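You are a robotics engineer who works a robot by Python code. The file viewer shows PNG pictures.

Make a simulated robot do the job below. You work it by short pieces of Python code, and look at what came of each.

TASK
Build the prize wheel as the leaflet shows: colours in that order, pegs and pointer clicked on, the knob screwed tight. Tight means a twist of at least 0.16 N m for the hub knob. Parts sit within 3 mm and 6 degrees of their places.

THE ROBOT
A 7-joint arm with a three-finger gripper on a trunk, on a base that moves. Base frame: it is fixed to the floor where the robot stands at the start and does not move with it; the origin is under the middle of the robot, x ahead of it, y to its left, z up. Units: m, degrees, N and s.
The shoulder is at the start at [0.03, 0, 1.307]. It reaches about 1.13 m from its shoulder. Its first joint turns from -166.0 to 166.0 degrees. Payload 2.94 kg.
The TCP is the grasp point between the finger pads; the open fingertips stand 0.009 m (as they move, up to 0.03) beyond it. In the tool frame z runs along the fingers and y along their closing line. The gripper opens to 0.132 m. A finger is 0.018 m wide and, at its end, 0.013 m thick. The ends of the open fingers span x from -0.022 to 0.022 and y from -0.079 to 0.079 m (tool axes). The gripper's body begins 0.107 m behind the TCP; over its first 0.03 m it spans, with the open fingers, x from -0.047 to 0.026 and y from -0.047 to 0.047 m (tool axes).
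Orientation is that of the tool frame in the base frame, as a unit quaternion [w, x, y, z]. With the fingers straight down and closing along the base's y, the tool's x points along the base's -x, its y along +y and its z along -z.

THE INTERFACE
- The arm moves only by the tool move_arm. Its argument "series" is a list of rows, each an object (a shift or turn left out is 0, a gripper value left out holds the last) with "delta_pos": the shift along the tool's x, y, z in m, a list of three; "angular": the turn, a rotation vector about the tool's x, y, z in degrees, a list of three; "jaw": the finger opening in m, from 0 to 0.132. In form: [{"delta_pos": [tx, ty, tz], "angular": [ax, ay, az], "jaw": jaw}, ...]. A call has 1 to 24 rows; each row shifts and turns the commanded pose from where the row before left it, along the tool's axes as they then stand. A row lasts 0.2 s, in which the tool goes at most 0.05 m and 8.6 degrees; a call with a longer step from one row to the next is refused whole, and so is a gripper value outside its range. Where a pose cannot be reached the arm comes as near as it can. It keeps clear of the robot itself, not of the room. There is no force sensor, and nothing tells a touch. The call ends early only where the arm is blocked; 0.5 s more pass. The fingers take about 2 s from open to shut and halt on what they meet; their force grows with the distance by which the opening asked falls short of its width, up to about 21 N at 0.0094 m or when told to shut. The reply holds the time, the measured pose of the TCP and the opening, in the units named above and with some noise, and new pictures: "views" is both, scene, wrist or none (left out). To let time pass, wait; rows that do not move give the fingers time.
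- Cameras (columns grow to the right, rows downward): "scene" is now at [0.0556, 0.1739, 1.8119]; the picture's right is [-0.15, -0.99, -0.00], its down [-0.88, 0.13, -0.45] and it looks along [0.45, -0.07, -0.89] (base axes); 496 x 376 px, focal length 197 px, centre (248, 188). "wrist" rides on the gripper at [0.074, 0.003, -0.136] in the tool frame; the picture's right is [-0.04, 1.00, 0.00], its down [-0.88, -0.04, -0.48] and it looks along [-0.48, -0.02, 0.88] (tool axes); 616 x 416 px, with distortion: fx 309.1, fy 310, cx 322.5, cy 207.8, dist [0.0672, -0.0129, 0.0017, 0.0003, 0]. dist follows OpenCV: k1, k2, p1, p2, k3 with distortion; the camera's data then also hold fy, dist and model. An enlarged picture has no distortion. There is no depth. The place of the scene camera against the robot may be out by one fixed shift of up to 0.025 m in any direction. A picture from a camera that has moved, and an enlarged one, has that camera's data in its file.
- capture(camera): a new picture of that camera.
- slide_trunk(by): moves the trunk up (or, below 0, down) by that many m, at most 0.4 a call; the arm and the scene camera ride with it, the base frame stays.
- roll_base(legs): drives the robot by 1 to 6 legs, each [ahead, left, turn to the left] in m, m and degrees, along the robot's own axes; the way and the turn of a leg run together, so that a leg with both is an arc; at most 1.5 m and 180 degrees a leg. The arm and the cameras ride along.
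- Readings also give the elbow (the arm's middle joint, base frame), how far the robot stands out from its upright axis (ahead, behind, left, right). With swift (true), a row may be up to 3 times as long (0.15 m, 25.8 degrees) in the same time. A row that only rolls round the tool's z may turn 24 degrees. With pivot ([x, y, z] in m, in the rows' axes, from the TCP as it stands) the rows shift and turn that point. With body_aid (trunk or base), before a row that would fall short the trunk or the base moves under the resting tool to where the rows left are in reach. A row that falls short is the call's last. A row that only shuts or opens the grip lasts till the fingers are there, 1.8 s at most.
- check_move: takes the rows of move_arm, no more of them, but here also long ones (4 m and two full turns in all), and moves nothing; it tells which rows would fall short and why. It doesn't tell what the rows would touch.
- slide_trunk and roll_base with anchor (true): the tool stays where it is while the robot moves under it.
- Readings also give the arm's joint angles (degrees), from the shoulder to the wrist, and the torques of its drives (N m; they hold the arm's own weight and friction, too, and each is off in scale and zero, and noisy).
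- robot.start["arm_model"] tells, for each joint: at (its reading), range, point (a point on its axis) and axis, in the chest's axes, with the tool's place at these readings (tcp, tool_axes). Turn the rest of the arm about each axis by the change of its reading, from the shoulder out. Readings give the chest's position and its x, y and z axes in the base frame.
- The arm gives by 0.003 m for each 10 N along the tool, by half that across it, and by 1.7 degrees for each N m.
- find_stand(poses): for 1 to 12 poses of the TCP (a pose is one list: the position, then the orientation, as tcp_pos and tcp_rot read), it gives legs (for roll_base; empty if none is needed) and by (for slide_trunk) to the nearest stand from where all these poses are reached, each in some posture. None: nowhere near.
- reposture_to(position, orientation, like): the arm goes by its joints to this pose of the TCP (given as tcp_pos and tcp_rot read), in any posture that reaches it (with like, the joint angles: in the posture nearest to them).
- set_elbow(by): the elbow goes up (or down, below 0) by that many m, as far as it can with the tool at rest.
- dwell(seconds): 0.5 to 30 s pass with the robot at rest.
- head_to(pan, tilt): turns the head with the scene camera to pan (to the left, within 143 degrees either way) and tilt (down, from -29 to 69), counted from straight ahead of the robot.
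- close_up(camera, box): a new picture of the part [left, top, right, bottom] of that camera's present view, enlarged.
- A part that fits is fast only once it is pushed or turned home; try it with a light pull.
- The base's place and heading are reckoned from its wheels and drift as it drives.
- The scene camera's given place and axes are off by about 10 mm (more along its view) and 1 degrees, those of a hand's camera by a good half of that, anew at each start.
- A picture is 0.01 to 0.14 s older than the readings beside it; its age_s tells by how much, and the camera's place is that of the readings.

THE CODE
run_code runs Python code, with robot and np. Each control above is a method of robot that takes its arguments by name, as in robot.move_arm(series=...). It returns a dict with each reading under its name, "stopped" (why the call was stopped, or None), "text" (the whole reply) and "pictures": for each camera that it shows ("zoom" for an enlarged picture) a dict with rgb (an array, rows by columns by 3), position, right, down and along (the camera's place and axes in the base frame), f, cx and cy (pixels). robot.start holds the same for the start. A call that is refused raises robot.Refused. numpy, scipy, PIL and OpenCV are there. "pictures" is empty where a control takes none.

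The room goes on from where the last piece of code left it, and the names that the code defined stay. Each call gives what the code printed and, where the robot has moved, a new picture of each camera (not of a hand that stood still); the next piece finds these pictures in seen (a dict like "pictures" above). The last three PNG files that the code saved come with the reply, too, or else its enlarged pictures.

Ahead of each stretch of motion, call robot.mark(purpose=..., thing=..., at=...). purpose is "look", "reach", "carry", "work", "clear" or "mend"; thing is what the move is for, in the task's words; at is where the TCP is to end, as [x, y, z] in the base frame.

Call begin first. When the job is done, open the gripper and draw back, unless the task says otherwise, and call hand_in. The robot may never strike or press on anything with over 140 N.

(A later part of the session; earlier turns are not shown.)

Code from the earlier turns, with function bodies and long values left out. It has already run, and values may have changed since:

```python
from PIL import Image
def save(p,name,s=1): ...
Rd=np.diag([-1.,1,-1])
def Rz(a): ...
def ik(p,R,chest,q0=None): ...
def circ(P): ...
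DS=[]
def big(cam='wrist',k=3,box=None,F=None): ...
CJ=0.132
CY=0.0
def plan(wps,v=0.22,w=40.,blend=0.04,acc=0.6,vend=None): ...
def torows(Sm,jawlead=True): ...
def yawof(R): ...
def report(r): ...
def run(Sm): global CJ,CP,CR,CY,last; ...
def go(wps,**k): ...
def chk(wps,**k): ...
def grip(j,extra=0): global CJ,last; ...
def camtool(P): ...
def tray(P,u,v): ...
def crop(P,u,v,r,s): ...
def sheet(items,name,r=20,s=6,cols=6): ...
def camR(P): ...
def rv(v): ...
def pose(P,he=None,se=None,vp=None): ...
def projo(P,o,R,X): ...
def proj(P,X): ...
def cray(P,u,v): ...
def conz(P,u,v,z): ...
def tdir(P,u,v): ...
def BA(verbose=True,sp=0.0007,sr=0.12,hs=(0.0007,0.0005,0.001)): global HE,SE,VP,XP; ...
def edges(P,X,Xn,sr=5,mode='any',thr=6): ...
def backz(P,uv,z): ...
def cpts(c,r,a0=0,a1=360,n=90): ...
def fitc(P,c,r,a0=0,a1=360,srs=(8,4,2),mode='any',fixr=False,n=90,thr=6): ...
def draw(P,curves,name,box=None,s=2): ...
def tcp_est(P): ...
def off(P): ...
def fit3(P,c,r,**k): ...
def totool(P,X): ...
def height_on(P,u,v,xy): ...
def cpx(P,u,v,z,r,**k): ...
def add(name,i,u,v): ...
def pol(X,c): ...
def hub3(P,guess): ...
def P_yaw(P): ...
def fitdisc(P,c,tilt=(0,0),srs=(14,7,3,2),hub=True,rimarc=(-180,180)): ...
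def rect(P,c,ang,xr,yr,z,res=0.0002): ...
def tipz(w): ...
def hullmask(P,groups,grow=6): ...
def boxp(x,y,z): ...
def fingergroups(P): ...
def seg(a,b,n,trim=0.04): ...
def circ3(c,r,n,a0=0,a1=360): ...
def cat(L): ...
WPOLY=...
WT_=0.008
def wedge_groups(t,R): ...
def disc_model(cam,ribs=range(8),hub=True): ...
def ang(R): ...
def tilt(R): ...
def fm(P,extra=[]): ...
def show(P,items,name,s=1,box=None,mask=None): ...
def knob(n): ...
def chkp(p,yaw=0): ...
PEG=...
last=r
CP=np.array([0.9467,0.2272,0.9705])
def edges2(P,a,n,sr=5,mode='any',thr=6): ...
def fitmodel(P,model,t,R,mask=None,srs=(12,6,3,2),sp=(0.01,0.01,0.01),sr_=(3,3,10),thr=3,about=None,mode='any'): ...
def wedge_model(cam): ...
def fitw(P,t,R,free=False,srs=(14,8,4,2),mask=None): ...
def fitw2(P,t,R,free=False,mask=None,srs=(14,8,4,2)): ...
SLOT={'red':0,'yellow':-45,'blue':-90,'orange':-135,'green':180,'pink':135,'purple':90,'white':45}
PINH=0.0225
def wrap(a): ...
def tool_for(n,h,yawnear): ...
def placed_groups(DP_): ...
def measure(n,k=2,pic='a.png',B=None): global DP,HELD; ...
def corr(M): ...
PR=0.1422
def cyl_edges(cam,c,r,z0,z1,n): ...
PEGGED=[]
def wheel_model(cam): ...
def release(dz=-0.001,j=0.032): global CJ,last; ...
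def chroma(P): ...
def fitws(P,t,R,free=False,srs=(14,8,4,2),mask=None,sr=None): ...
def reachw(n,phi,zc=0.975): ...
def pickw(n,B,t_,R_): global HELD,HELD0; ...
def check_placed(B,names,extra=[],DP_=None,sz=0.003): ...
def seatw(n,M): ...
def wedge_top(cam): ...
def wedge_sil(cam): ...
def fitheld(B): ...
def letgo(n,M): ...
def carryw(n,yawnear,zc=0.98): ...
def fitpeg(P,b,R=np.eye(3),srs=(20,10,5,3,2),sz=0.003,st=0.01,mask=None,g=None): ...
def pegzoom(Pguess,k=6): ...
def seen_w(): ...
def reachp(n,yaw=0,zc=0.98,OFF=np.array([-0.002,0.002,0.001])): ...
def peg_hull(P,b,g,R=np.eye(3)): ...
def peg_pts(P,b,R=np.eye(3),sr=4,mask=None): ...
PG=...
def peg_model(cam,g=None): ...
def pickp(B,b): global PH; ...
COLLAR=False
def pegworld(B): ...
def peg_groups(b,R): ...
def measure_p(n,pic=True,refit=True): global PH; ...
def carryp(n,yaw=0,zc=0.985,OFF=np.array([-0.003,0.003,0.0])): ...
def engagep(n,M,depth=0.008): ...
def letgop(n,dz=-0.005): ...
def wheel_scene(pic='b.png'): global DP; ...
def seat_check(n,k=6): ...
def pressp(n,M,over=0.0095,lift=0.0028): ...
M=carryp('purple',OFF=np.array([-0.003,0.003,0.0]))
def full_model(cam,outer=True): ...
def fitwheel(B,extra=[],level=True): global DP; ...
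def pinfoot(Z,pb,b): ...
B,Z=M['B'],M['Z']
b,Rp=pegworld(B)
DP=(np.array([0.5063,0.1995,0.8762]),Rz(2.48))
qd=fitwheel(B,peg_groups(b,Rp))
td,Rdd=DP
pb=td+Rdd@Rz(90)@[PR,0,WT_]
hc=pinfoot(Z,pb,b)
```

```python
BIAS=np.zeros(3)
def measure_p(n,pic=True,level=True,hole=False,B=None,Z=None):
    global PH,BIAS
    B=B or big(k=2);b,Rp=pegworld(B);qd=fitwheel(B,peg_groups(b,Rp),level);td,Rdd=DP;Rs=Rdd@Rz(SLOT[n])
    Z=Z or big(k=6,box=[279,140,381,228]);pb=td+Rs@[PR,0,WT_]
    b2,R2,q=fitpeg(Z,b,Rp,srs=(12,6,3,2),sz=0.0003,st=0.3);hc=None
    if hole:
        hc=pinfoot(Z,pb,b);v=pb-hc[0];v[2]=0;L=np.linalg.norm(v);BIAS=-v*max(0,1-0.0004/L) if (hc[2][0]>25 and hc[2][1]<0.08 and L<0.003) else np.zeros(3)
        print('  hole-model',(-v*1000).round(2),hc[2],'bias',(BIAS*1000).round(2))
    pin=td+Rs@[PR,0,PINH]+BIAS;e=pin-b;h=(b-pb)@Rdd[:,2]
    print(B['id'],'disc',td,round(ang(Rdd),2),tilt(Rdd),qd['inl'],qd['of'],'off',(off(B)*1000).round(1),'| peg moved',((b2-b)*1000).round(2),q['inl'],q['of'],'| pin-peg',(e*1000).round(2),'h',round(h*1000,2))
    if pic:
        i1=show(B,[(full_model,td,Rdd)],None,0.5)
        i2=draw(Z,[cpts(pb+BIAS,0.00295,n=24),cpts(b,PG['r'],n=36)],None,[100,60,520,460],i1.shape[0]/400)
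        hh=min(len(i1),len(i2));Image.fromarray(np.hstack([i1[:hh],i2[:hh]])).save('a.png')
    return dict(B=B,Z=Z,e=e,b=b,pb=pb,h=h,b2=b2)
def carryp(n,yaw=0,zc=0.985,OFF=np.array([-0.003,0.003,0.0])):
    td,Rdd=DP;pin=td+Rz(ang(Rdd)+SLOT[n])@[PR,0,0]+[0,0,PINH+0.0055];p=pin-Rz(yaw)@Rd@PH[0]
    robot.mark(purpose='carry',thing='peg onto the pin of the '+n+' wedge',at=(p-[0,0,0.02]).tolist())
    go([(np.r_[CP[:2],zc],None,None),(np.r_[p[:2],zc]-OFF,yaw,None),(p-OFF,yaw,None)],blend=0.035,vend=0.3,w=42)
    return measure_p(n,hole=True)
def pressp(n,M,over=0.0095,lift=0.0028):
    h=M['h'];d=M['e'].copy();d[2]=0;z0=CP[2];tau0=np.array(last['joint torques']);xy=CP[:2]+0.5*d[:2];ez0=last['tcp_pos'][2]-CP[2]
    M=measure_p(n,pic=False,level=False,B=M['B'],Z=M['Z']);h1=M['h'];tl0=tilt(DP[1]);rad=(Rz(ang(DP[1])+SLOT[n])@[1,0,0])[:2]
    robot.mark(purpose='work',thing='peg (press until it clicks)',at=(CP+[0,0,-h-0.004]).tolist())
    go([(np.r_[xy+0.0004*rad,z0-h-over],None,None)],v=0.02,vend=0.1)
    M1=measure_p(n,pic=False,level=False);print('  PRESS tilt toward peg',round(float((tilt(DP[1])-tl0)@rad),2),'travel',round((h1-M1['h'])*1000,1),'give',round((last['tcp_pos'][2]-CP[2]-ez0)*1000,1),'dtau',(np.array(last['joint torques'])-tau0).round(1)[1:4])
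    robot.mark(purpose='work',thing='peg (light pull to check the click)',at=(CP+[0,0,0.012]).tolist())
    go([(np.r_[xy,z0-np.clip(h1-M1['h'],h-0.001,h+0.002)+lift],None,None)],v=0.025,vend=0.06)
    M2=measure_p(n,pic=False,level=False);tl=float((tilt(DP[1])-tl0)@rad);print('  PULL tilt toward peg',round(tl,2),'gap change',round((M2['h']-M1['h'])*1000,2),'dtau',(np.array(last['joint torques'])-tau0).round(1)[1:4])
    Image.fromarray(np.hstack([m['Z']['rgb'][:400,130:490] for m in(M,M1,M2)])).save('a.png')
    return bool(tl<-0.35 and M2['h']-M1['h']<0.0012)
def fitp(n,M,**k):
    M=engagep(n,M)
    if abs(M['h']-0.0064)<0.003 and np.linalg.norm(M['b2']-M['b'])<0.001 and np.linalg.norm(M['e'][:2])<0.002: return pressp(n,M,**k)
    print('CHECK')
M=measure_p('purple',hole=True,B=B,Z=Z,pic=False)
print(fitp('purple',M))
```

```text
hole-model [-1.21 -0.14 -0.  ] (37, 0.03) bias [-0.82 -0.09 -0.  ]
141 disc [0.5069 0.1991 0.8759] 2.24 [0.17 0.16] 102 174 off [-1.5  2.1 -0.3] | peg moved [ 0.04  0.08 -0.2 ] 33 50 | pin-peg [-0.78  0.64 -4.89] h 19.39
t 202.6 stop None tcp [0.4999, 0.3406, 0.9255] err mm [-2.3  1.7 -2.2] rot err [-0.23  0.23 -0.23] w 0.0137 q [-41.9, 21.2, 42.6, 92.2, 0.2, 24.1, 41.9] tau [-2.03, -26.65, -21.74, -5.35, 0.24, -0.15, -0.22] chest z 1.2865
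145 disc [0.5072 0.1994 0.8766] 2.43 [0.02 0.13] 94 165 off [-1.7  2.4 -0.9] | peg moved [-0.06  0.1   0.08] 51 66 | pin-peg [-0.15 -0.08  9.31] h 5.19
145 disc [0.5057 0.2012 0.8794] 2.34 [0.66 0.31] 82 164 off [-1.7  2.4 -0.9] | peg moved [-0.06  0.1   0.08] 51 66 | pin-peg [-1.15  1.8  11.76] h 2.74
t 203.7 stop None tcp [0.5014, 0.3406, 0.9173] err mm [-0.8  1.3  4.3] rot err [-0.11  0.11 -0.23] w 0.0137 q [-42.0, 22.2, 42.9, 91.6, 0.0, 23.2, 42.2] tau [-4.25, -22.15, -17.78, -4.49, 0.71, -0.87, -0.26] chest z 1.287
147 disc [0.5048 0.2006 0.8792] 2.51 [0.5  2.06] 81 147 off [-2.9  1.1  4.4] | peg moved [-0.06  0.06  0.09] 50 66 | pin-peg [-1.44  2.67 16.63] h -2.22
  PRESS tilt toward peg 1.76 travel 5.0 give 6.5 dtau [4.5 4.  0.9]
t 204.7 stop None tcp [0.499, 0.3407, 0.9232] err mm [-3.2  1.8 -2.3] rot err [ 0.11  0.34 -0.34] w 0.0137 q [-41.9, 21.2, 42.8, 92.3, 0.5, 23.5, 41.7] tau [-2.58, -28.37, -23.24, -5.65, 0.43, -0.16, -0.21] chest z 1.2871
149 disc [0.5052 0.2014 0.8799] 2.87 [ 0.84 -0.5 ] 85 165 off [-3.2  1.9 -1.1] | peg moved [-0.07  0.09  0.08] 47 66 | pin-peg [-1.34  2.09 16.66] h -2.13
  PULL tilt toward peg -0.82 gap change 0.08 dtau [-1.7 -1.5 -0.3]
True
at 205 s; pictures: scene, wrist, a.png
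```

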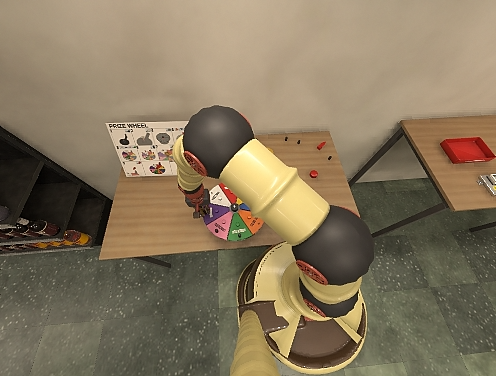

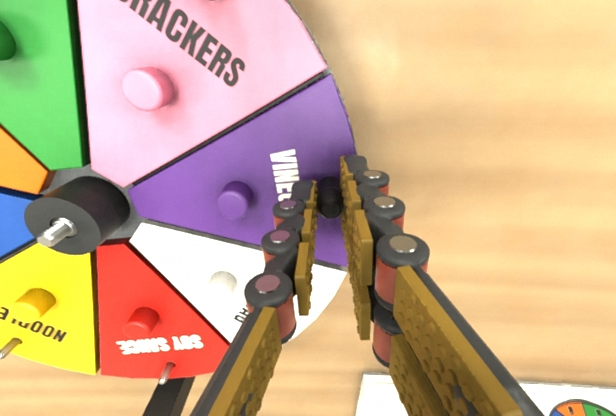

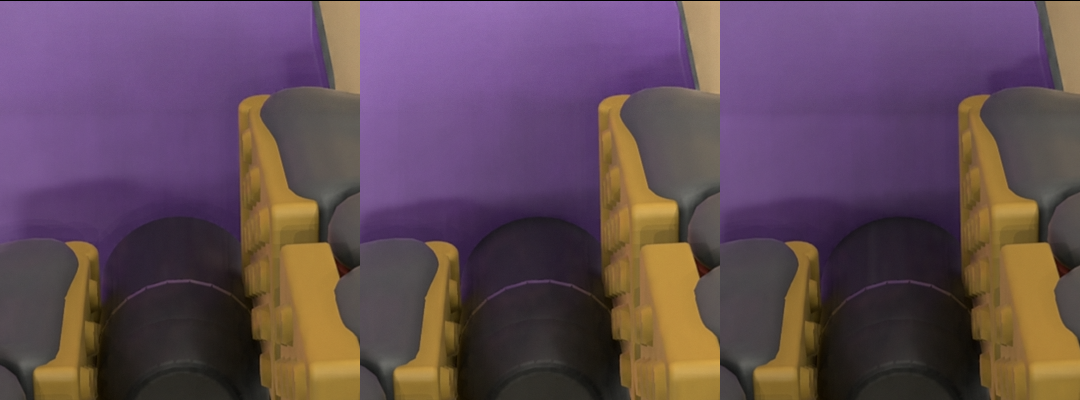

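```python
PEG['p1']=XP['peg1'].copy();PEG['p4']=XP['peg4'].copy();PEG['p5']=XP['peg5'].copy()
chkp(np.r_[PEG['p1'][:2]+[.002,-.002],0.855]);chkp(np.r_[PEG['p3'][:2]+[.002,-.002],0.855])
letgop('purple',-0.0025)
B,b=reachp('p1',OFF=np.array([-0.001,0.002,-0.001]),zc=0.985)
wheel_scene(None)
```

```text
[0.963 0.013 0.855] every row is in reach
[ 0.95  -0.178  0.855] every row is in reach
t 206.2 stop None tcp [0.5001, 0.3404, 0.9229] err mm [-2.1  1.5 -0.1] rot err [ 0.    0.34 -0.34] w 0.0319 q [-41.8, 21.5, 42.8, 92.1, 0.5, 23.7, 41.7] tau [-2.13, -26.82, -20.99, -4.81, 0.1, -0.02, -0.19] chest z 1.2872
t 210.5 stop None tcp [0.9623, 0.0138, 0.8875] err mm [-0.2  1.1 -1.5] rot err [ 0.    0.23 -0.23] w 0.0334 q [-0.9, 77.8, 8.9, 29.3, 0.0, 63.8, 1.1] tau [-2.1, -44.42, -27.24, -9.74, 0.25, -0.01, -0.1] chest z 1.2877
hover [0.9615 0.0137 0.8186] {'of': 66, 'inl': 54, 'med': 0.18, 'sd': [0.09, 0.02, 0.21, 0.01, 0.01, 0.0]} in tool [-0.1  0.3 67.8]
scene wheel [0.5064 0.2001 0.8767] 3.09 [ 0.04 -0.25] 326 418
at 211 s; pictures: scene, wrist, a.png
```

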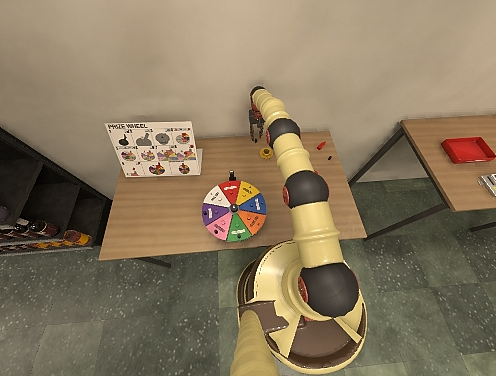

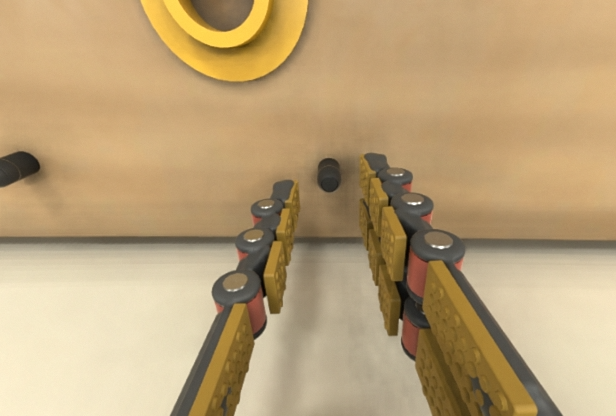

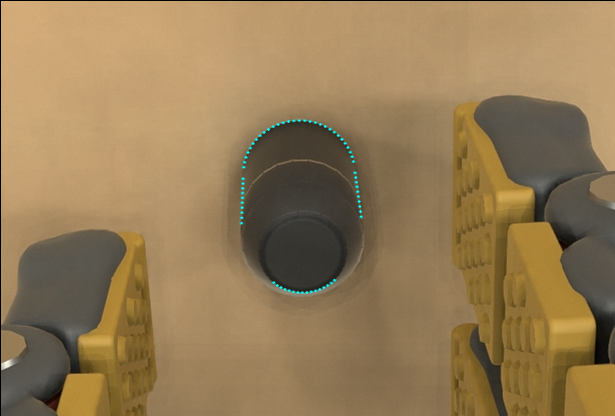

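```python
B=pickp(B,b)
M=carryp('red',OFF=np.array([-0.003,0.002,-0.0005]))
```

```text
t 211.7 stop None tcp [0.9617, 0.0139, 0.8561] err mm [-0.7  1.  -1.9] rot err [-0.34  0.   -0.11] w 0.0279 q [-1.0, 81.6, 8.1, 27.1, -0.2, 62.8, 1.3] tau [-1.77, -44.6, -27.65, -9.95, 0.21, -0.08, -0.18] chest z 1.2876
t 212.6 stop None tcp [0.9618, 0.0138, 0.8565] err mm [-0.6  0.9 -1.5] rot err [-0.34  0.11 -0.11] w 0.0139 q [-1.0, 81.9, 7.8, 26.8, -0.3, 63.2, 1.4] tau [-2.31, -43.17, -27.62, -10.4, 0.19, 0.11, -0.18] chest z 1.2877
held [0.9615 0.0143 0.8191] {'of': 66, 'inl': 53, 'med': 0.22, 'sd': [0.19, 0.02, 0.38, 0.1, 0.2, 0.0]} in tool [ 0.47  0.06 38.36] tilt [0.06 0.22]
t 216.1 stop None tcp [0.6472, 0.2079, 0.9434] err mm [-4.6  2.8  0.3] rot err [-0.11  0.23 -0.23] w 0.0134 q [-21.5, 25.5, 38.7, 85.4, 0.2, 30.2, 21.5] tau [-2.21, -28.93, -22.71, -6.12, 0.12, 0.04, -0.13] chest z 1.2864
  hole-model [-0.78 -0.05 -0.  ] (39, 0.032) bias [-0.38 -0.03 -0.  ]
154 disc [0.5072 0.201  0.8767] 2.76 [0.02 0.13] 95 110 off [-3.3  3.3 -0.3] | peg moved [ 0.01  0.04 -0.03] 49 66 | pin-peg [ 0.81 -0.59 -5.23] h 19.73
at 216 s; pictures: scene, wrist, a.png
```

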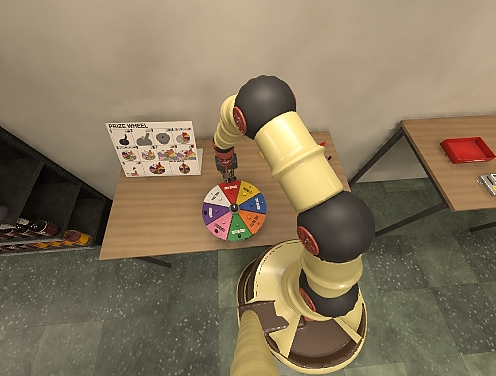

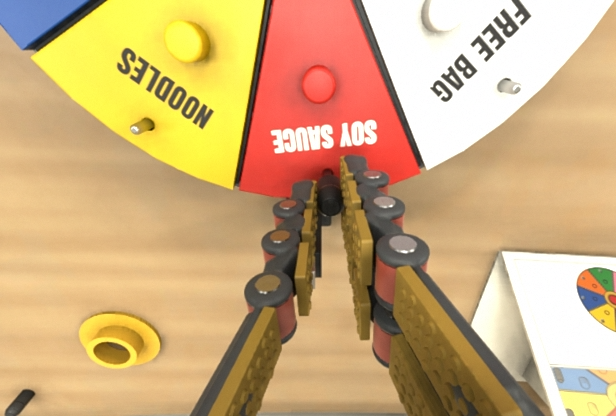

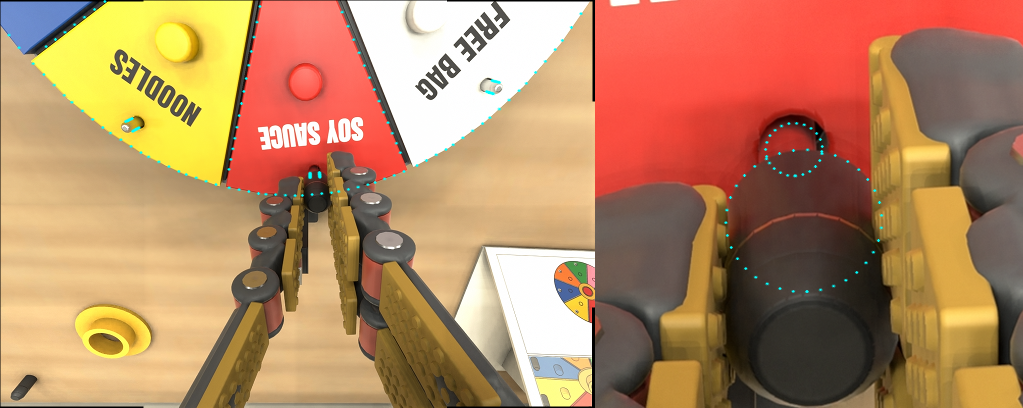

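```python
print(fitp('red',M))
```

```text
t 217.4 stop None tcp [0.6486, 0.207, 0.928] err mm [-4.   2.5 -1.8] rot err [-0.11  0.34 -0.23] w 0.0134 q [-21.2, 27.0, 39.0, 84.5, 0.2, 29.3, 21.3] tau [-1.71, -30.33, -22.84, -5.88, 0.21, -0.27, -0.19] chest z 1.2864
156 disc [0.5055 0.2006 0.8772] 2.73 [-0.02  0.09] 90 104 off [-4.2  2.1 -1.1] | peg moved [ 0.02  0.03 -0.03] 48 66 | pin-peg [-0.63  0.62  9.35] h 5.15
156 disc [0.5055 0.2006 0.8777] 2.72 [0.22 0.09] 90 104 off [-4.2  2.1 -1.1] | peg moved [ 0.02  0.03 -0.03] 48 66 | pin-peg [-0.58  0.63  9.2 ] h 5.3
t 218.5 stop None tcp [0.6487, 0.2069, 0.919] err mm [-4.   2.   3.8] rot err [ 0.    0.23 -0.23] w 0.0134 q [-21.4, 28.2, 39.3, 83.8, 0.3, 28.6, 21.3] tau [-1.72, -24.87, -19.28, -5.48, 0.24, -0.85, -0.19] chest z 1.2883
158 disc [0.5042 0.2017 0.8774] 2.67 [1.16 0.93] 62 99 off [-4.7  3.2  3.9] | peg moved [-0.22  0.03  0.24] 45 66 | pin-peg [-1.08  0.46 16.16] h -1.64
  PRESS tilt toward peg 0.98 travel 6.9 give 5.7 dtau [5.5 3.6 0.4]
t 219.6 stop None tcp [0.6482, 0.207, 0.9243] err mm [-4.1  2.2 -1.4] rot err [-0.11  0.11 -0.23] w 0.0134 q [-21.4, 27.3, 39.2, 84.4, 0.1, 28.7, 21.5] tau [-1.41, -31.85, -23.8, -6.7, 0.18, -0.36, -0.17] chest z 1.2878
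160 disc [0.506  0.1999 0.8771] 3.49 [-0.25 -0.03] 88 102 off [-4.3  2.7 -1.9] | peg moved [0.18 0.13 0.1 ] 49 66 | pin-peg [-0.08  0.84 14.83] h -0.32
  PULL tilt toward peg -0.48 gap change 1.32 dtau [-1.5 -1.  -0.8]
False
at 220 s; pictures: scene, wrist, a.png
```

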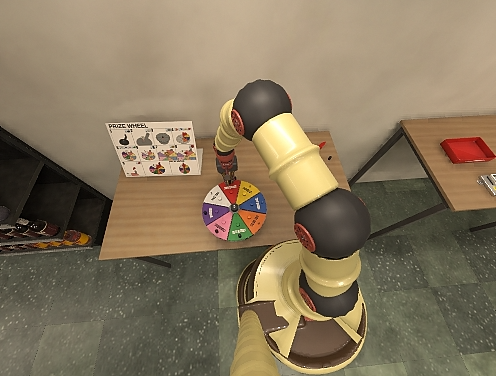

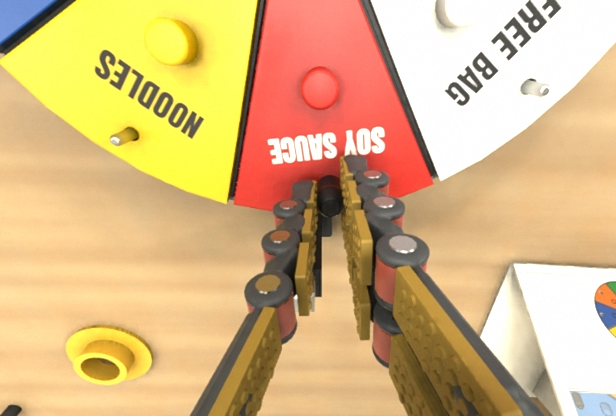

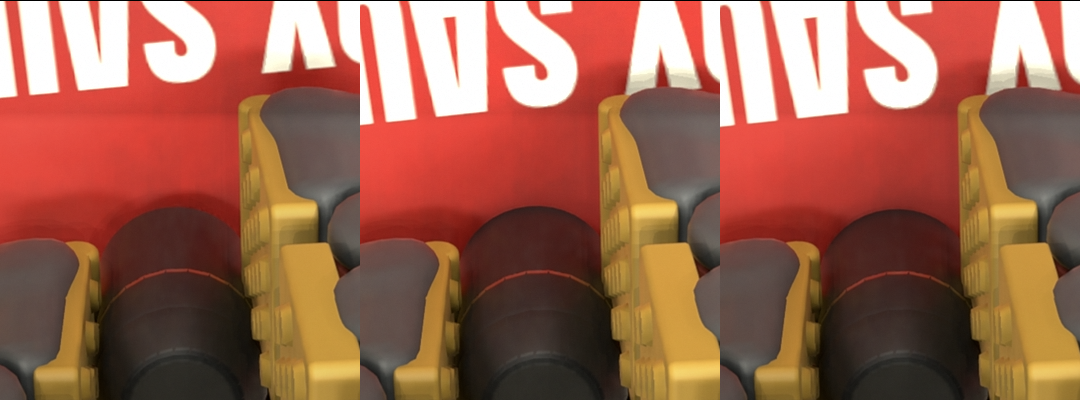

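```python
letgop('red',-0.002)
B,b=reachp('p3',OFF=np.array([-0.001,0.002,-0.001]),zc=0.985)
wheel_scene()
B=pickp(B,b)
M=carryp('yellow',OFF=np.array([-0.004,0.002,-0.0005]))
```

```text
t 221.1 stop None tcp [0.6483, 0.2079, 0.9241] err mm [-4.   3.1  0.4] rot err [-0.23  0.23 -0.23] w 0.0316 q [-21.5, 27.5, 39.2, 84.2, 0.0, 28.8, 21.7] tau [-1.79, -29.98, -22.16, -5.77, 0.19, 0.01, -0.19] chest z 1.2879
t 225.0 stop None tcp [0.9464, -0.179, 0.8886] err mm [-2.4 -0.7 -0.4] rot err [ 0.23  0.46 -0.23] w 0.0333 q [12.3, 80.0, 7.2, 27.1, 0.3, 65.7, -12.2] tau [-2.06, -43.75, -27.15, -9.97, 0.32, -0.03, -0.23] chest z 1.2858
hover [ 0.9484 -0.1771  0.8182] {'of': 66, 'inl': 57, 'med': 0.17, 'sd': [0.09, 0.02, 0.21, 0.01, 0.01, 0.0]} in tool [-2.   0.5 68.9]
scene wheel [0.5068 0.1997 0.8767] 3.58 [-0.   -0.26] 340 424
t 226.3 stop None tcp [0.9472, -0.1781, 0.8544] err mm [-3.4 -0.4 -2.5] rot err [ 0.11  0.11 -0.23] w 0.0284 q [12.2, 84.8, 7.0, 22.1, 0.1, 65.9, -12.0] tau [-1.85, -44.27, -28.01, -10.33, 0.23, -0.06, -0.16] chest z 1.2869
t 227.3 stop None tcp [0.9476, -0.1788, 0.8542] err mm [-3.  -1.1 -2.7] rot err [ 0.11  0.23 -0.23] w 0.014 q [12.3, 84.7, 7.0, 22.1, 0.1, 66.0, -12.1] tau [-2.14, -44.63, -27.59, -10.07, 0.22, 0.04, -0.14] chest z 1.2869
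held [ 0.9487 -0.1784  0.8182] {'of': 51, 'inl': 34, 'med': 0.26, 'sd': [0.21, 0.04, 0.45, 0.21, 0.25, 0.0]} in tool [-1.52  0.21 36.41] tilt [ 0.03 -0.21]
t 231.0 stop None tcp [0.6118, 0.1065, 0.941] err mm [-3.6  3.3 -0.1] rot err [ 0.    0.11 -0.23] w 0.014 q [-12.1, 16.6, 46.1, 91.7, 0.2, 25.5, 12.1] tau [-1.36, -25.09, -20.66, -4.76, 0.13, 0.02, -0.19] chest z 1.2847
  hole-model [ 0.11 -0.08 -0.  ] (39, 0.036) bias [ 0. -0. -0.]
165 disc [0.507  0.1994 0.8773] 3.41 [ 0.03 -0.15] 60 83 off [-4.   2.2  0.3] | peg moved [-0.06  0.01  0.02] 49 66 | pin-peg [ 0.58 -0.7  -5.5 ] h 20.0
at 231 s; pictures: scene, wrist, b.png, a.png
```

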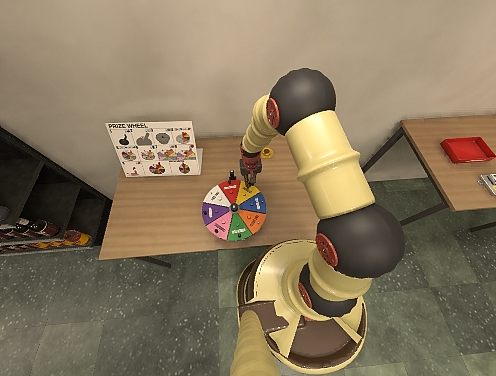

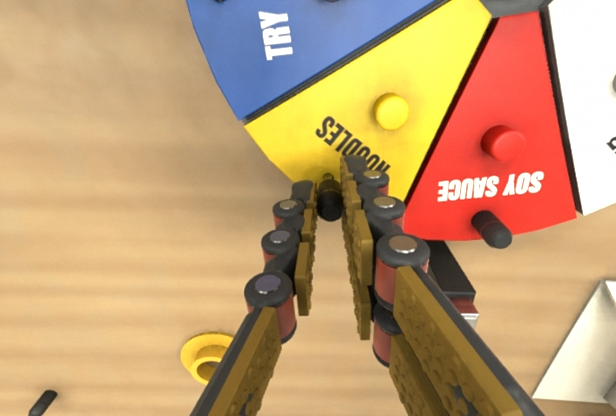

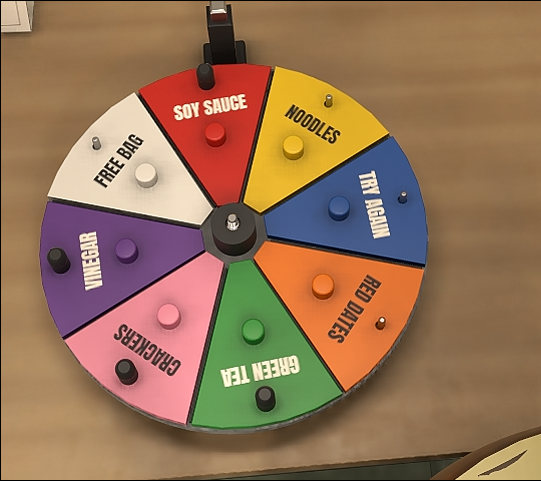

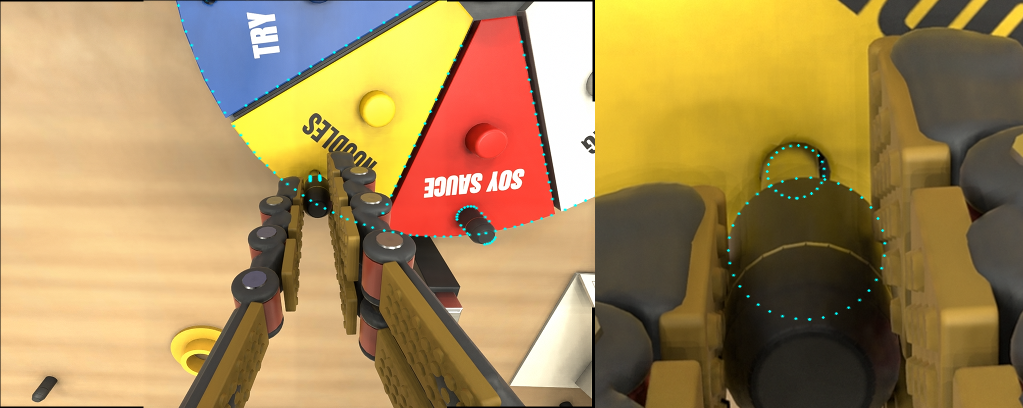

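```python
_=seat_check('red')
print(fitp('yellow',M))
```

```text
seat red xy fixed [ 0.08 -0.44 -0.14] 43 free [-0.63 -1.21  0.97] 62 66
t 232.2 stop None tcp [0.6124, 0.1041, 0.9264] err mm [-3.6  1.6 -1.2] rot err [ 0.    0.23 -0.23] w 0.014 q [-11.9, 18.2, 46.6, 90.7, 0.3, 24.5, 11.8] tau [-1.37, -26.04, -21.98, -5.47, 0.25, -0.12, -0.15] chest z 1.2846
168 disc [0.5063 0.2011 0.8766] 3.52 [ 0.13 -0.08] 62 82 off [-3.8  3.5 -0.9] | peg moved [-0.08  0.02  0.03] 47 66 | pin-peg [-0.64  0.72  8.48] h 6.03
168 disc [0.5064 0.2006 0.8779] 3.66 [ 0.72 -0.45] 78 87 off [-3.8  3.5 -0.9] | peg moved [-0.08  0.02  0.03] 47 66 | pin-peg [-0.13  0.33  7.99] h 6.51
t 233.7 stop None tcp [0.6127, 0.1054, 0.9156] err mm [-3.3  2.8  3.5] rot err [ 0.11  0.   -0.23] w 0.0137 q [-11.9, 19.5, 47.0, 90.0, 0.5, 23.4, 11.6] tau [-1.88, -22.05, -16.75, -3.05, -0.03, -0.48, -0.18] chest z 1.2869
170 disc [0.5072 0.1973 0.8793] 5.38 [ 3.73 -3.07] 55 103 off [-4.   1.7  3.8] | peg moved [-0.   -0.45  0.14] 29 66 | pin-peg [ 4.28  0.92 10.19] h 4.12
  PRESS tilt toward peg 3.99 travel 2.4 give 4.7 dtau [4.  5.2 2.4]
t 234.8 stop None tcp [0.6102, 0.1037, 0.9231] err mm [-5.5  0.8 -2.3] rot err [-0.11  0.23 -0.23] w 0.0137 q [-12.0, 18.3, 46.8, 90.9, -0.3, 24.0, 12.4] tau [-1.05, -27.29, -22.78, -5.79, 0.3, -0.15, -0.12] chest z 1.2867
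172 disc [0.5081 0.1968 0.8797] 4.52 [ 1.5  -1.62] 56 104 off [-4.8  0.1 -1.6] | peg moved [-0.28 -0.02 -0.19] 46 66 | pin-peg [4.57 0.83 9.39] h 5.02
  PULL tilt toward peg 1.36 gap change 0.9 dtau [-1.2 -0.8 -0.3]
False
at 235 s; pictures: scene, wrist, a.png
```

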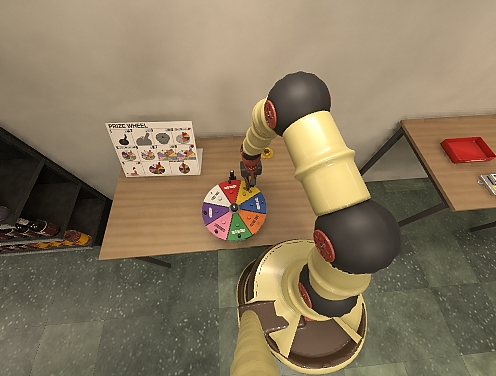

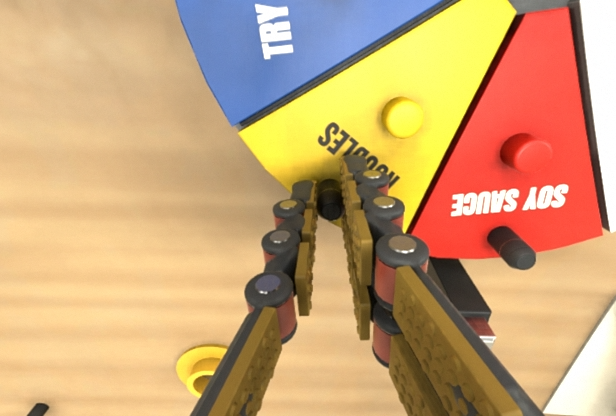

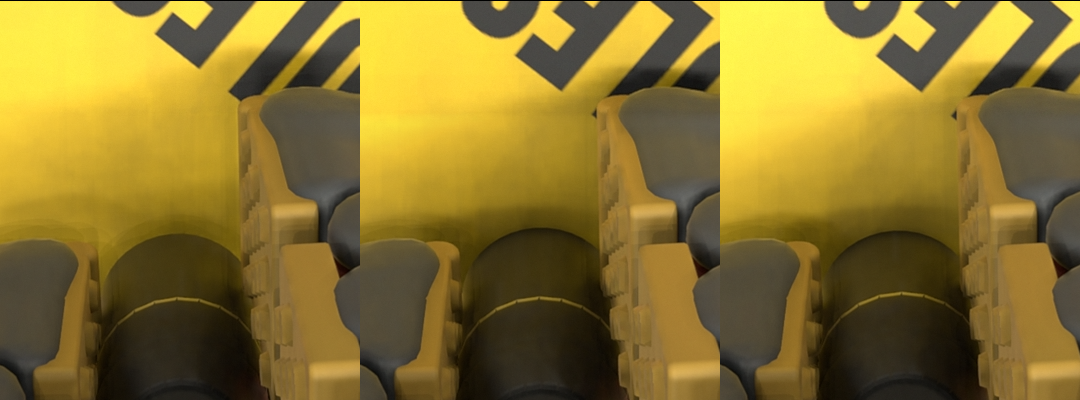

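```python
def tilted_fit(B,n,tdeg,a0,c0):
    global DP
    b,Rp=pegworld(B);rad=Rz(a0+SLOT[n])@[1,0,0];R0=rv(np.radians(tdeg)*np.cross([0,0,1],rad))@Rz(a0);t0=np.r_[c0[:2],0.8764+0.027*abs(np.radians(tdeg))]
    best=None
    for da in(-0.6,0,0.6):
        a=fitmodel(B,lambda c:full_model(c,False),t0,R0@Rz(da),fm(B,peg_groups(b,Rp)),srs=(10,6,3,2),thr=4,sr_=(0.25,0.25,2),sp=(.002,.002,.0006))
        if best is None or a[2]['inl']>best[2]['inl']: best=a
    td,Rdd,q=best;DP=(td,Rdd);pb=td+Rdd@Rz(SLOT[n])@[PR,0,WT_];h=(b-pb)@Rdd[:,2];tl=float(tilt(Rdd)@rad[:2])
    print('  ',B['id'],td,round(ang(Rdd),2),'tilt to peg',round(tl,2),q['inl'],q['of'],'h',round(h*1000,2));return h,tl
for i,tg in((168,0),(170,1.75),(172,-0.6)): tilted_fit(DS[i],'yellow',tg,3.6,np.array([0.5063,0.2003]))
def pressp(n,M,over=0.0095,lift=0.0028):
    h=M['h'];d=M['e'].copy();d[2]=0;z0=CP[2];tau0=np.array(last['joint torques']);xy=CP[:2]+0.5*d[:2];ez0=last['tcp_pos'][2]-CP[2];a0=ang(DP[1]);c0=DP[0].copy()
    rad=(Rz(a0+SLOT[n])@[1,0,0])[:2];zb=[0,0,616/6,416/6]
    robot.mark(purpose='work',thing='peg (press until it clicks)',at=(CP+[0,0,-h-0.004]).tolist())
    go([(np.r_[xy+0.0004*rad,z0-h-over],None,None)],v=0.02,vend=0.1)
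    B1=big(k=2);Z1=big(k=6,box=[279,140,381,209]);h1,t1=tilted_fit(B1,n,1.75,a0,c0);print('  PRESS give',round((last['tcp_pos'][2]-CP[2]-ez0)*1000,1),'dtau',(np.array(last['joint torques'])-tau0).round(1)[1:4])
    robot.mark(purpose='work',thing='peg (light pull to check the click)',at=(CP+[0,0,0.012]).tolist())
    go([(np.r_[xy,z0-h+lift],None,None)],v=0.025,vend=0.06)
    B2=big(k=2);Z2=big(k=6,box=[279,140,381,209]);h2,t2=tilted_fit(B2,n,-0.4,a0,c0);print('  PULL dtau',(np.array(last['joint torques'])-tau0).round(1)[1:4])
    Image.fromarray(np.hstack([z['rgb'][:400,130:490] for z in(M['Z'],Z1,Z2)])).save('a.png')
    return bool(h2-h1<0.0012 and h2<0.0012)
Image.fromarray(np.zeros((8,8,3),np.uint8)).save('a.png')
```

```text
168 [0.5064 0.2008 0.8775] 3.6 tilt to peg 0.55 77 87 h 6.17
   170 [0.5051 0.1987 0.8783] 4.02 tilt to peg 2.39 73 93 h -0.75
   172 [0.5062 0.1982 0.8779] 3.13 tilt to peg -0.69 74 83 h -0.25
at 235 s; pictures: a.png
```

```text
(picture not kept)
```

```python
letgop('yellow',-0.0022)
B,b=reachp('p4',OFF=np.array([-0.003,0.000,-0.001]),zc=0.985)
wheel_scene(None)
def pickp(B,b):
    global PH
    t,Rt=tcp_est(B);d=b-(t+Rt@[0,0,0.0372])
    go([(CP+[d[0],d[1],d[2]*0.3],None,0.032),(CP+d,None,0.028)],v=0.08,blend=0.006,vend=0.2)
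    grip(0.0)
    B=big(k=6,box=[279,160,381,229]);t,Rt=tcp_est(B)
    b2,R2,q=fitpeg(B,t+Rt@[0,0,0.0372],srs=(30,20,10,5,3,2),sz=0.003,st=0.3)
    PH=(Rt.T@(b2-t),Rt.T@R2);print('held',b2,q['inl'],q['of'],'in tool',(PH[0]*1000).round(2),'tilt',tilt(R2))
    show(B,[(peg_model,b2,R2)],'a.png',1);assert 0.012<last['width']<0.016 and q['inl']>0.55*q['of'];return B
B=pickp(B,b)
M=carryp('blue',OFF=np.array([-0.004,0.003,-0.0005]))
```

```text
t 236.4 stop None tcp [0.6112, 0.1055, 0.9234] err mm [-4.5  2.6  0.2] rot err [-0.11  0.34 -0.23] w 0.0317 q [-12.1, 18.5, 46.7, 90.7, -0.3, 24.2, 12.5] tau [-2.42, -26.26, -21.14, -4.83, 0.2, 0.02, -0.19] chest z 1.2867
t 240.1 stop None tcp [0.9101, -0.2502, 0.8852] err mm [-6.2 -1.1 -3.8] rot err [ 0.11  0.23 -0.11] w 0.0336 q [17.6, 72.8, 13.9, 32.3, 0.1, 60.9, -17.6] tau [-2.22, -43.06, -27.19, -9.31, 0.21, -0.09, -0.16] chest z 1.2851
hover [ 0.9127 -0.249   0.8193] {'of': 66, 'inl': 61, 'med': 0.18, 'sd': [0.09, 0.02, 0.21, 0.01, 0.01, 0.0]} in tool [-2.1  0.2 67.4]
scene wheel [0.5066 0.1996 0.8771] 3.54 [ 0.09 -0.25] 343 430
t 242.2 stop None tcp [0.913, -0.2476, 0.8584] err mm [-5.3  1.3 -0.4] rot err [0.23 0.46 0.  ] w 0.0289 q [17.4, 78.8, 9.2, 31.7, 0.2, 60.4, -17.4] tau [-1.8, -43.37, -27.47, -9.89, 0.29, 0.07, -0.17] chest z 1.291
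t 243.2 stop None tcp [0.9139, -0.248, 0.8596] err mm [-4.4  0.9  0.8] rot err [ 0.11  0.   -0.11] w 0.0139 q [17.4, 78.1, 9.7, 32.3, 0.3, 59.6, -17.5] tau [-1.8, -44.03, -26.98, -9.69, 0.23, -0.1, -0.19] chest z 1.291
held [ 0.9117 -0.2456  0.8189] 51 66 in tool [ 1.07  0.05 40.15] tilt [0.03 0.3 ]
t 248.0 stop None tcp [0.5144, 0.0566, 0.9441] err mm [-5.7  2.1 -0.7] rot err [0.   0.11 0.  ] w 0.0139 q [-8.1, 9.8, 46.1, 108.9, 0.1, 15.0, 8.0] tau [-1.63, -20.74, -18.86, -2.89, 0.13, -0.11, -0.19] chest z 1.2906
  hole-model [-1.02 -0.6  -0.  ] (34, 0.039) bias [-0.68 -0.4  -0.  ]
177 disc [0.5071 0.2    0.8769] 3.69 [ 0.07 -0.06] 83 114 off [-4.2  2.2 -0.1] | peg moved [-0.07 -0.    0.07] 53 66 | pin-peg [ 0.83  0.82 -5.27] h 19.77
at 248 s; pictures: scene, wrist, a.png
```

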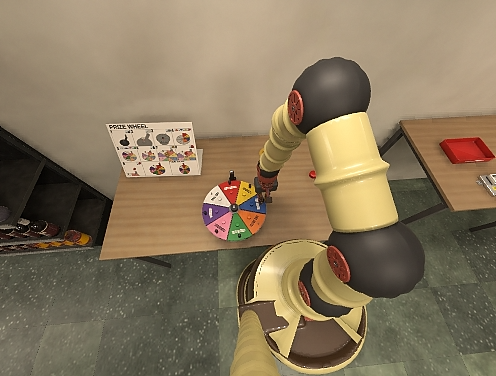

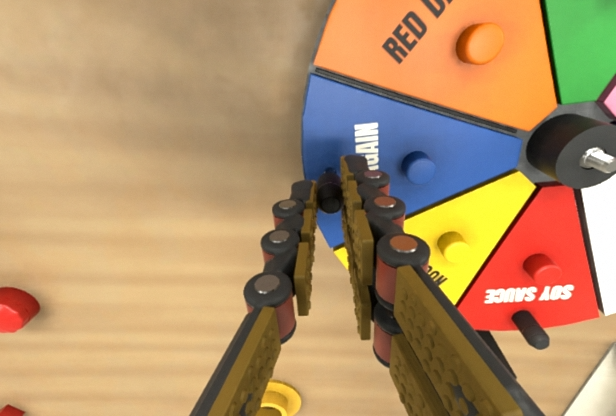

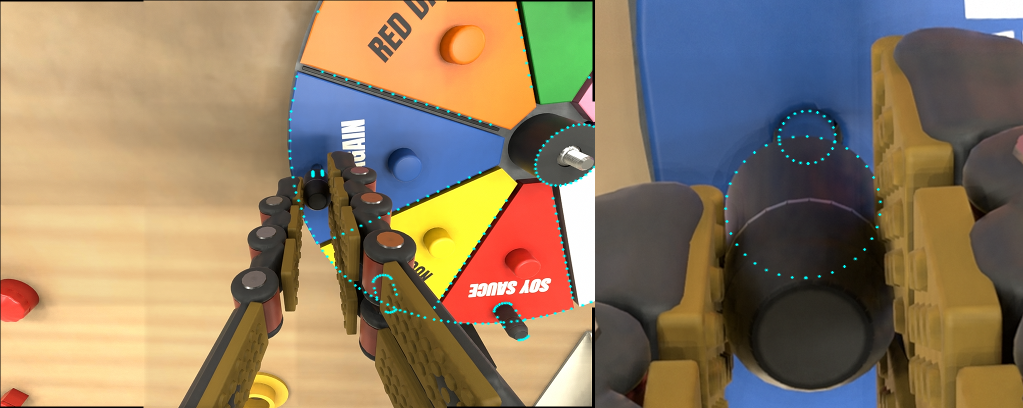

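```python
print(fitp('blue',M))
```

```text
t 249.1 stop None tcp [0.515, 0.0582, 0.9305] err mm [-6.   2.9 -1.1] rot err [-0.11  0.    0.  ] w 0.0139 q [-8.3, 11.5, 47.0, 107.8, -0.1, 13.5, 8.5] tau [-2.09, -21.83, -18.36, -2.43, 0.3, -0.03, -0.21] chest z 1.2906
179 disc [0.5081 0.2001 0.8767] 3.72 [ 0.04 -0.05] 78 100 off [-3.7  2.9 -1.1] | peg moved [-0.05  0.01  0.05] 52 66 | pin-peg [ 0.42 -0.46  8.8 ] h 5.7
t 250.3 stop None tcp [0.518, 0.0576, 0.9221] err mm [-3.2  2.9  5.7] rot err [-0.23 -0.11  0.  ] w 0.0139 q [-8.4, 12.9, 47.5, 106.7, -1.0, 12.7, 9.5] tau [-3.12, -16.99, -14.9, -1.84, 0.54, -0.22, -0.08] chest z 1.2915
   181 [0.5072 0.2004 0.877 ] 4.43 tilt to peg 1.72 64 80 h -0.47
  PRESS give 6.8 dtau [4.8 3.5 0.6]
t 251.6 stop None tcp [0.5154, 0.0572, 0.9274] err mm [-5.8  2.1 -1.3] rot err [-0.23  0.    0.  ] w 0.0139 q [-8.4, 11.8, 47.2, 107.6, -1.3, 13.2, 9.8] tau [-3.44, -23.22, -19.94, -2.83, 0.58, -0.05, -0.26] chest z 1.2897
   183 [0.507  0.201  0.8774] 3.81 tilt to peg -0.5 73 93 h -0.24
  PULL dtau [-1.4 -1.6 -0.4]
True
at 252 s; pictures: scene, wrist, a.png
```

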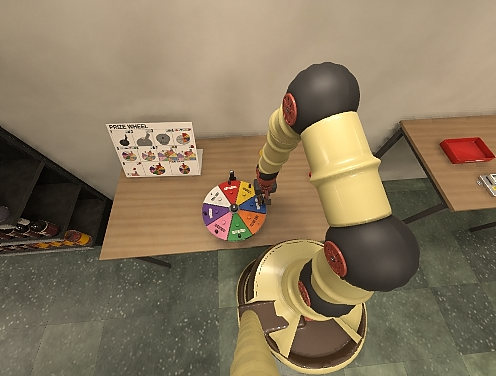

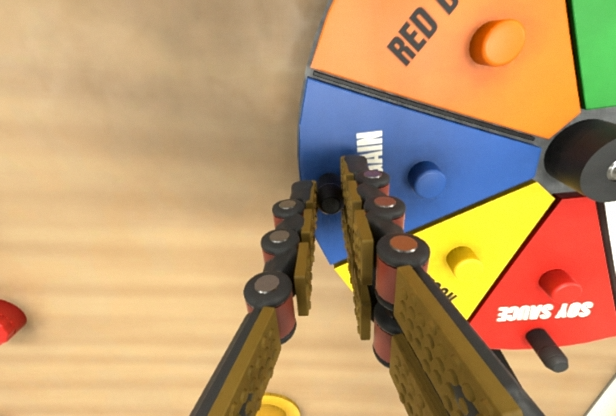

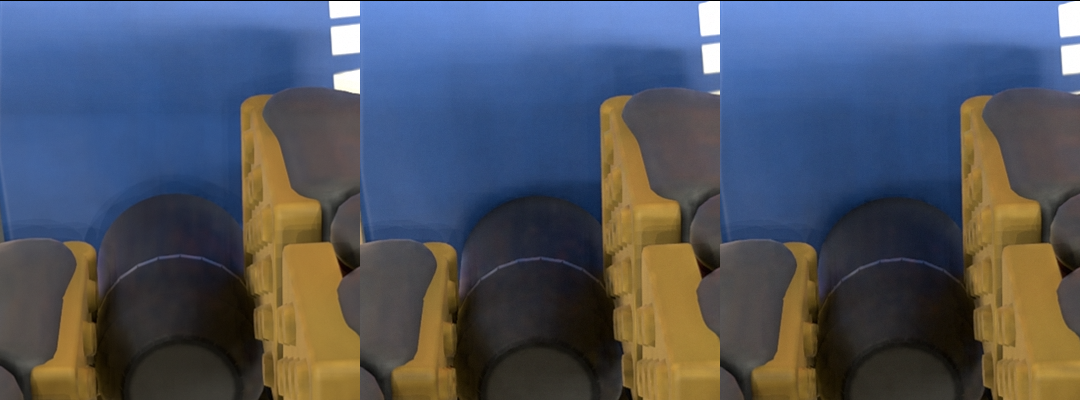

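```python
letgop('blue',-0.0022)
B,b=reachp('p5',OFF=np.array([-0.005,0.001,-0.001]),zc=0.985)
wheel_scene(None)
B=pickp(B,b)
M=carryp('orange',OFF=np.array([-0.005,0.003,-0.0005]))
```

```text
t 252.9 stop None tcp [0.5177, 0.0589, 0.9255] err mm [-3.5  3.8 -1. ] rot err [ 0.    0.   -0.23] w 0.0322 q [-8.2, 12.1, 47.2, 107.3, 0.6, 13.2, 7.7] tau [-2.48, -22.03, -18.36, -2.87, 0.23, 0.0, -0.19] chest z 1.2897
t 257.7 stop None tcp [0.7686, -0.3996, 0.8869] err mm [-5.1  3.4 -2.1] rot err [-0.11  0.34  0.  ] w 0.0333 q [31.7, 58.6, 21.8, 51.4, -0.1, 48.0, -31.7] tau [-2.02, -39.48, -25.8, -8.78, 0.26, 0.08, -0.23] chest z 1.291
hover [ 0.7682 -0.4012  0.8181] {'of': 66, 'inl': 61, 'med': 0.19, 'sd': [0.08, 0.02, 0.2, 0.01, 0.01, 0.0]} in tool [ 0.1 -3.  68.1]
scene wheel [0.5063 0.1996 0.8772] 4.11 [ 0.08 -0.24] 360 436
t 259.2 stop None tcp [0.768, -0.403, 0.8552] err mm [-5.5  3.1 -2.9] rot err [0.11 0.34 0.  ] w 0.0279 q [31.9, 62.5, 21.2, 48.7, 0.0, 47.6, -31.8] tau [-2.09, -41.15, -25.49, -8.13, 0.22, -0.05, -0.2] chest z 1.291
t 260.4 stop None tcp [0.7677, -0.4028, 0.8552] err mm [-5.8  3.3 -2.9] rot err [0.11 0.   0.  ] w 0.0138 q [31.9, 62.1, 21.5, 49.1, 0.2, 46.9, -32.1] tau [-1.84, -40.5, -25.96, -8.59, 0.2, -0.03, -0.2] chest z 1.291
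held [ 0.7672 -0.403   0.8191] 49 66 in tool [ 1.01 -0.06 36.98] tilt [0.05 0.16]
t 265.7 stop None tcp [0.4148, 0.091, 0.9411] err mm [-4.4  1.9 -0.6] rot err [0.   0.11 0.  ] w 0.0138 q [-17.4, 1.7, 51.8, 119.1, 0.4, 7.4, 17.0] tau [-2.79, -16.36, -16.83, -1.28, 0.17, 0.07, -0.19] chest z 1.2907
  hole-model [-0.46  1.23 -0.  ] (35, 0.028) bias [-0.32  0.86 -0.  ]
188 disc [0.5069 0.1984 0.8773] 4.06 [-0.14 -0.18] 103 144 off [-4.5  3.1 -0.9] | peg moved [0.04 0.03 0.03] 49 66 | pin-peg [-0.27 -0.35 -4.59] h 19.09
at 266 s; pictures: scene, wrist, a.png
```

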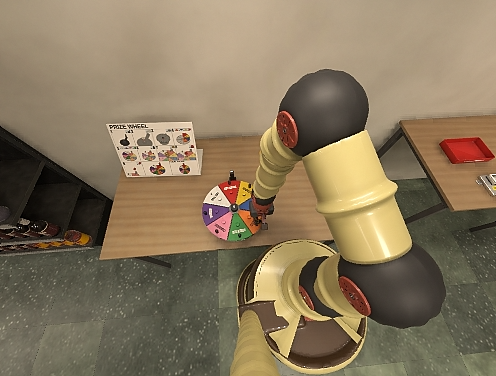

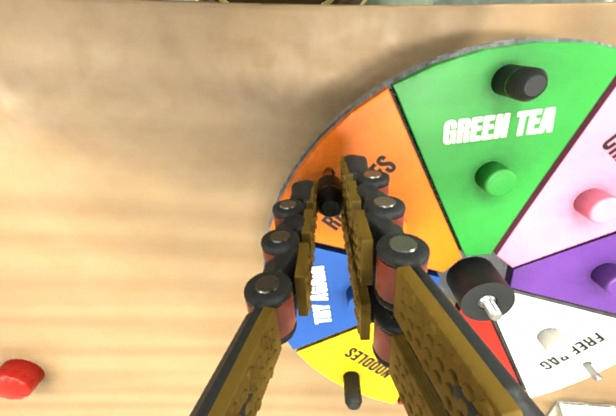

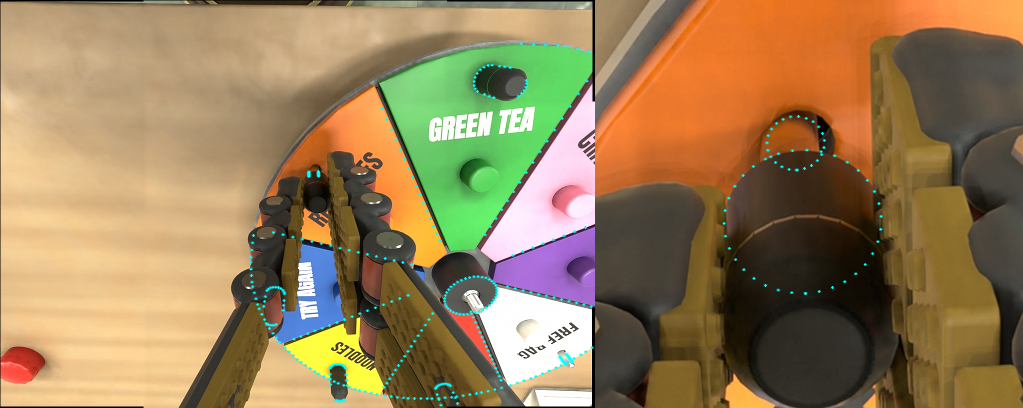

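```python
BIAS=BIAS+[0,-0.0005,0];M['e']=M['e']+[0,-0.0005,0]
print(fitp('orange',M))
```

```text
t 266.8 stop None tcp [0.4155, 0.0912, 0.9279] err mm [-3.5  3.  -1.2] rot err [-0.11  0.11  0.  ] w 0.0138 q [-17.2, 3.2, 52.9, 118.0, 0.3, 5.9, 16.9] tau [-1.6, -17.05, -16.09, -1.24, 0.2, -0.07, -0.15] chest z 1.2907
190 disc [0.5063 0.1983 0.8774] 4.25 [-0.15 -0.11] 92 133 off [-4.9  2.7 -0.2] | peg moved [0.04 0.03 0.03] 50 66 | pin-peg [0.11 0.17 7.57] h 6.93
t 268.1 stop None tcp [0.4143, 0.0907, 0.9175] err mm [-4.5  2.7  4.8] rot err [-0.11  0.11  0.  ] w 0.0136 q [-17.2, 5.0, 53.9, 116.6, 0.0, 4.7, 17.1] tau [-3.04, -13.07, -13.39, -1.38, 0.68, -0.63, -0.51] chest z 1.2914
   192 [0.5069 0.2004 0.878 ] 4.63 tilt to peg 1.94 65 102 h -0.34
  PRESS give 6.0 dtau [ 4.   2.7 -0.1]
t 269.3 stop None tcp [0.4136, 0.0899, 0.9243] err mm [-5.4  1.6 -0.7] rot err [-0.34  0.46  0.  ] w 0.0136 q [-17.3, 4.0, 53.2, 117.4, -1.3, 5.6, 18.6] tau [-2.07, -19.04, -18.64, -2.34, 0.38, -0.56, -0.26] chest z 1.2897
   194 [0.5074 0.1997 0.8772] 4.6 tilt to peg -0.6 87 121 h -0.51
  PULL dtau [-2.  -2.6 -1.1]
True
at 269 s; pictures: scene, wrist, a.png
```

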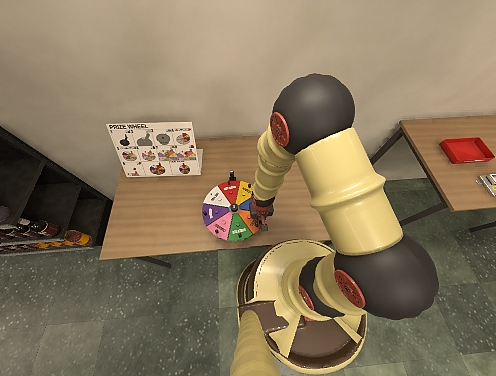

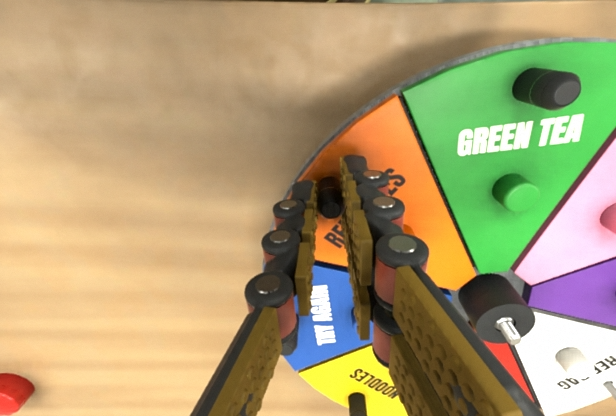

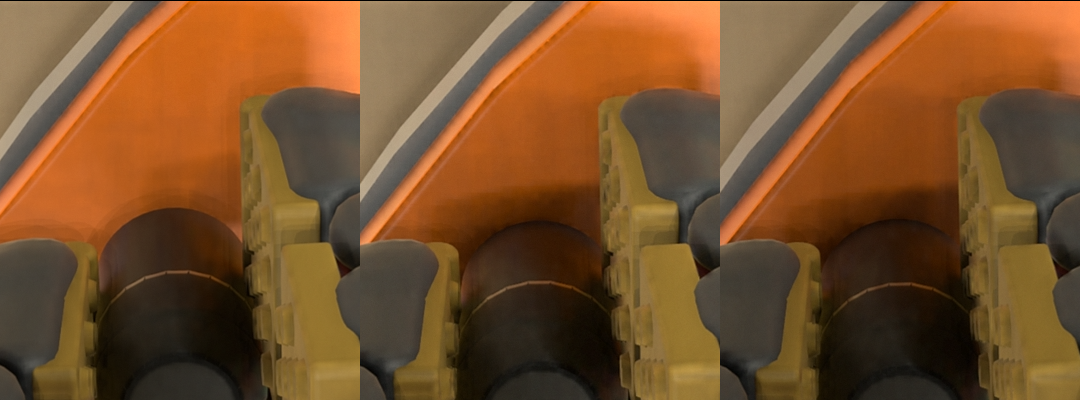

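```python
import inspect
print(len(DS), CP, CY, CJ)
print([ (i,d.keys()) for i,d in enumerate(DS)][:2] if isinstance(DS,list) else DS.keys())
from PIL import Image
Image.fromarray(DS[19]['rgb']).save('a.png')
```

```text
196 [0.419  0.0883 0.925 ] 0.0 0.0
[(0, dict_keys(['position', 'right', 'down', 'along', 'rgb', 'f', 'cx', 'cy', 'cam', 'tcp', 'R', 'width', 'CP', 'CR', 'id'])), (1, dict_keys(['position', 'right', 'down', 'along', 'rgb', 'f', 'cx', 'cy', 'cam', 'tcp', 'R', 'width', 'CP', 'CR', 'id']))]
at 269 s; pictures: a.png
```

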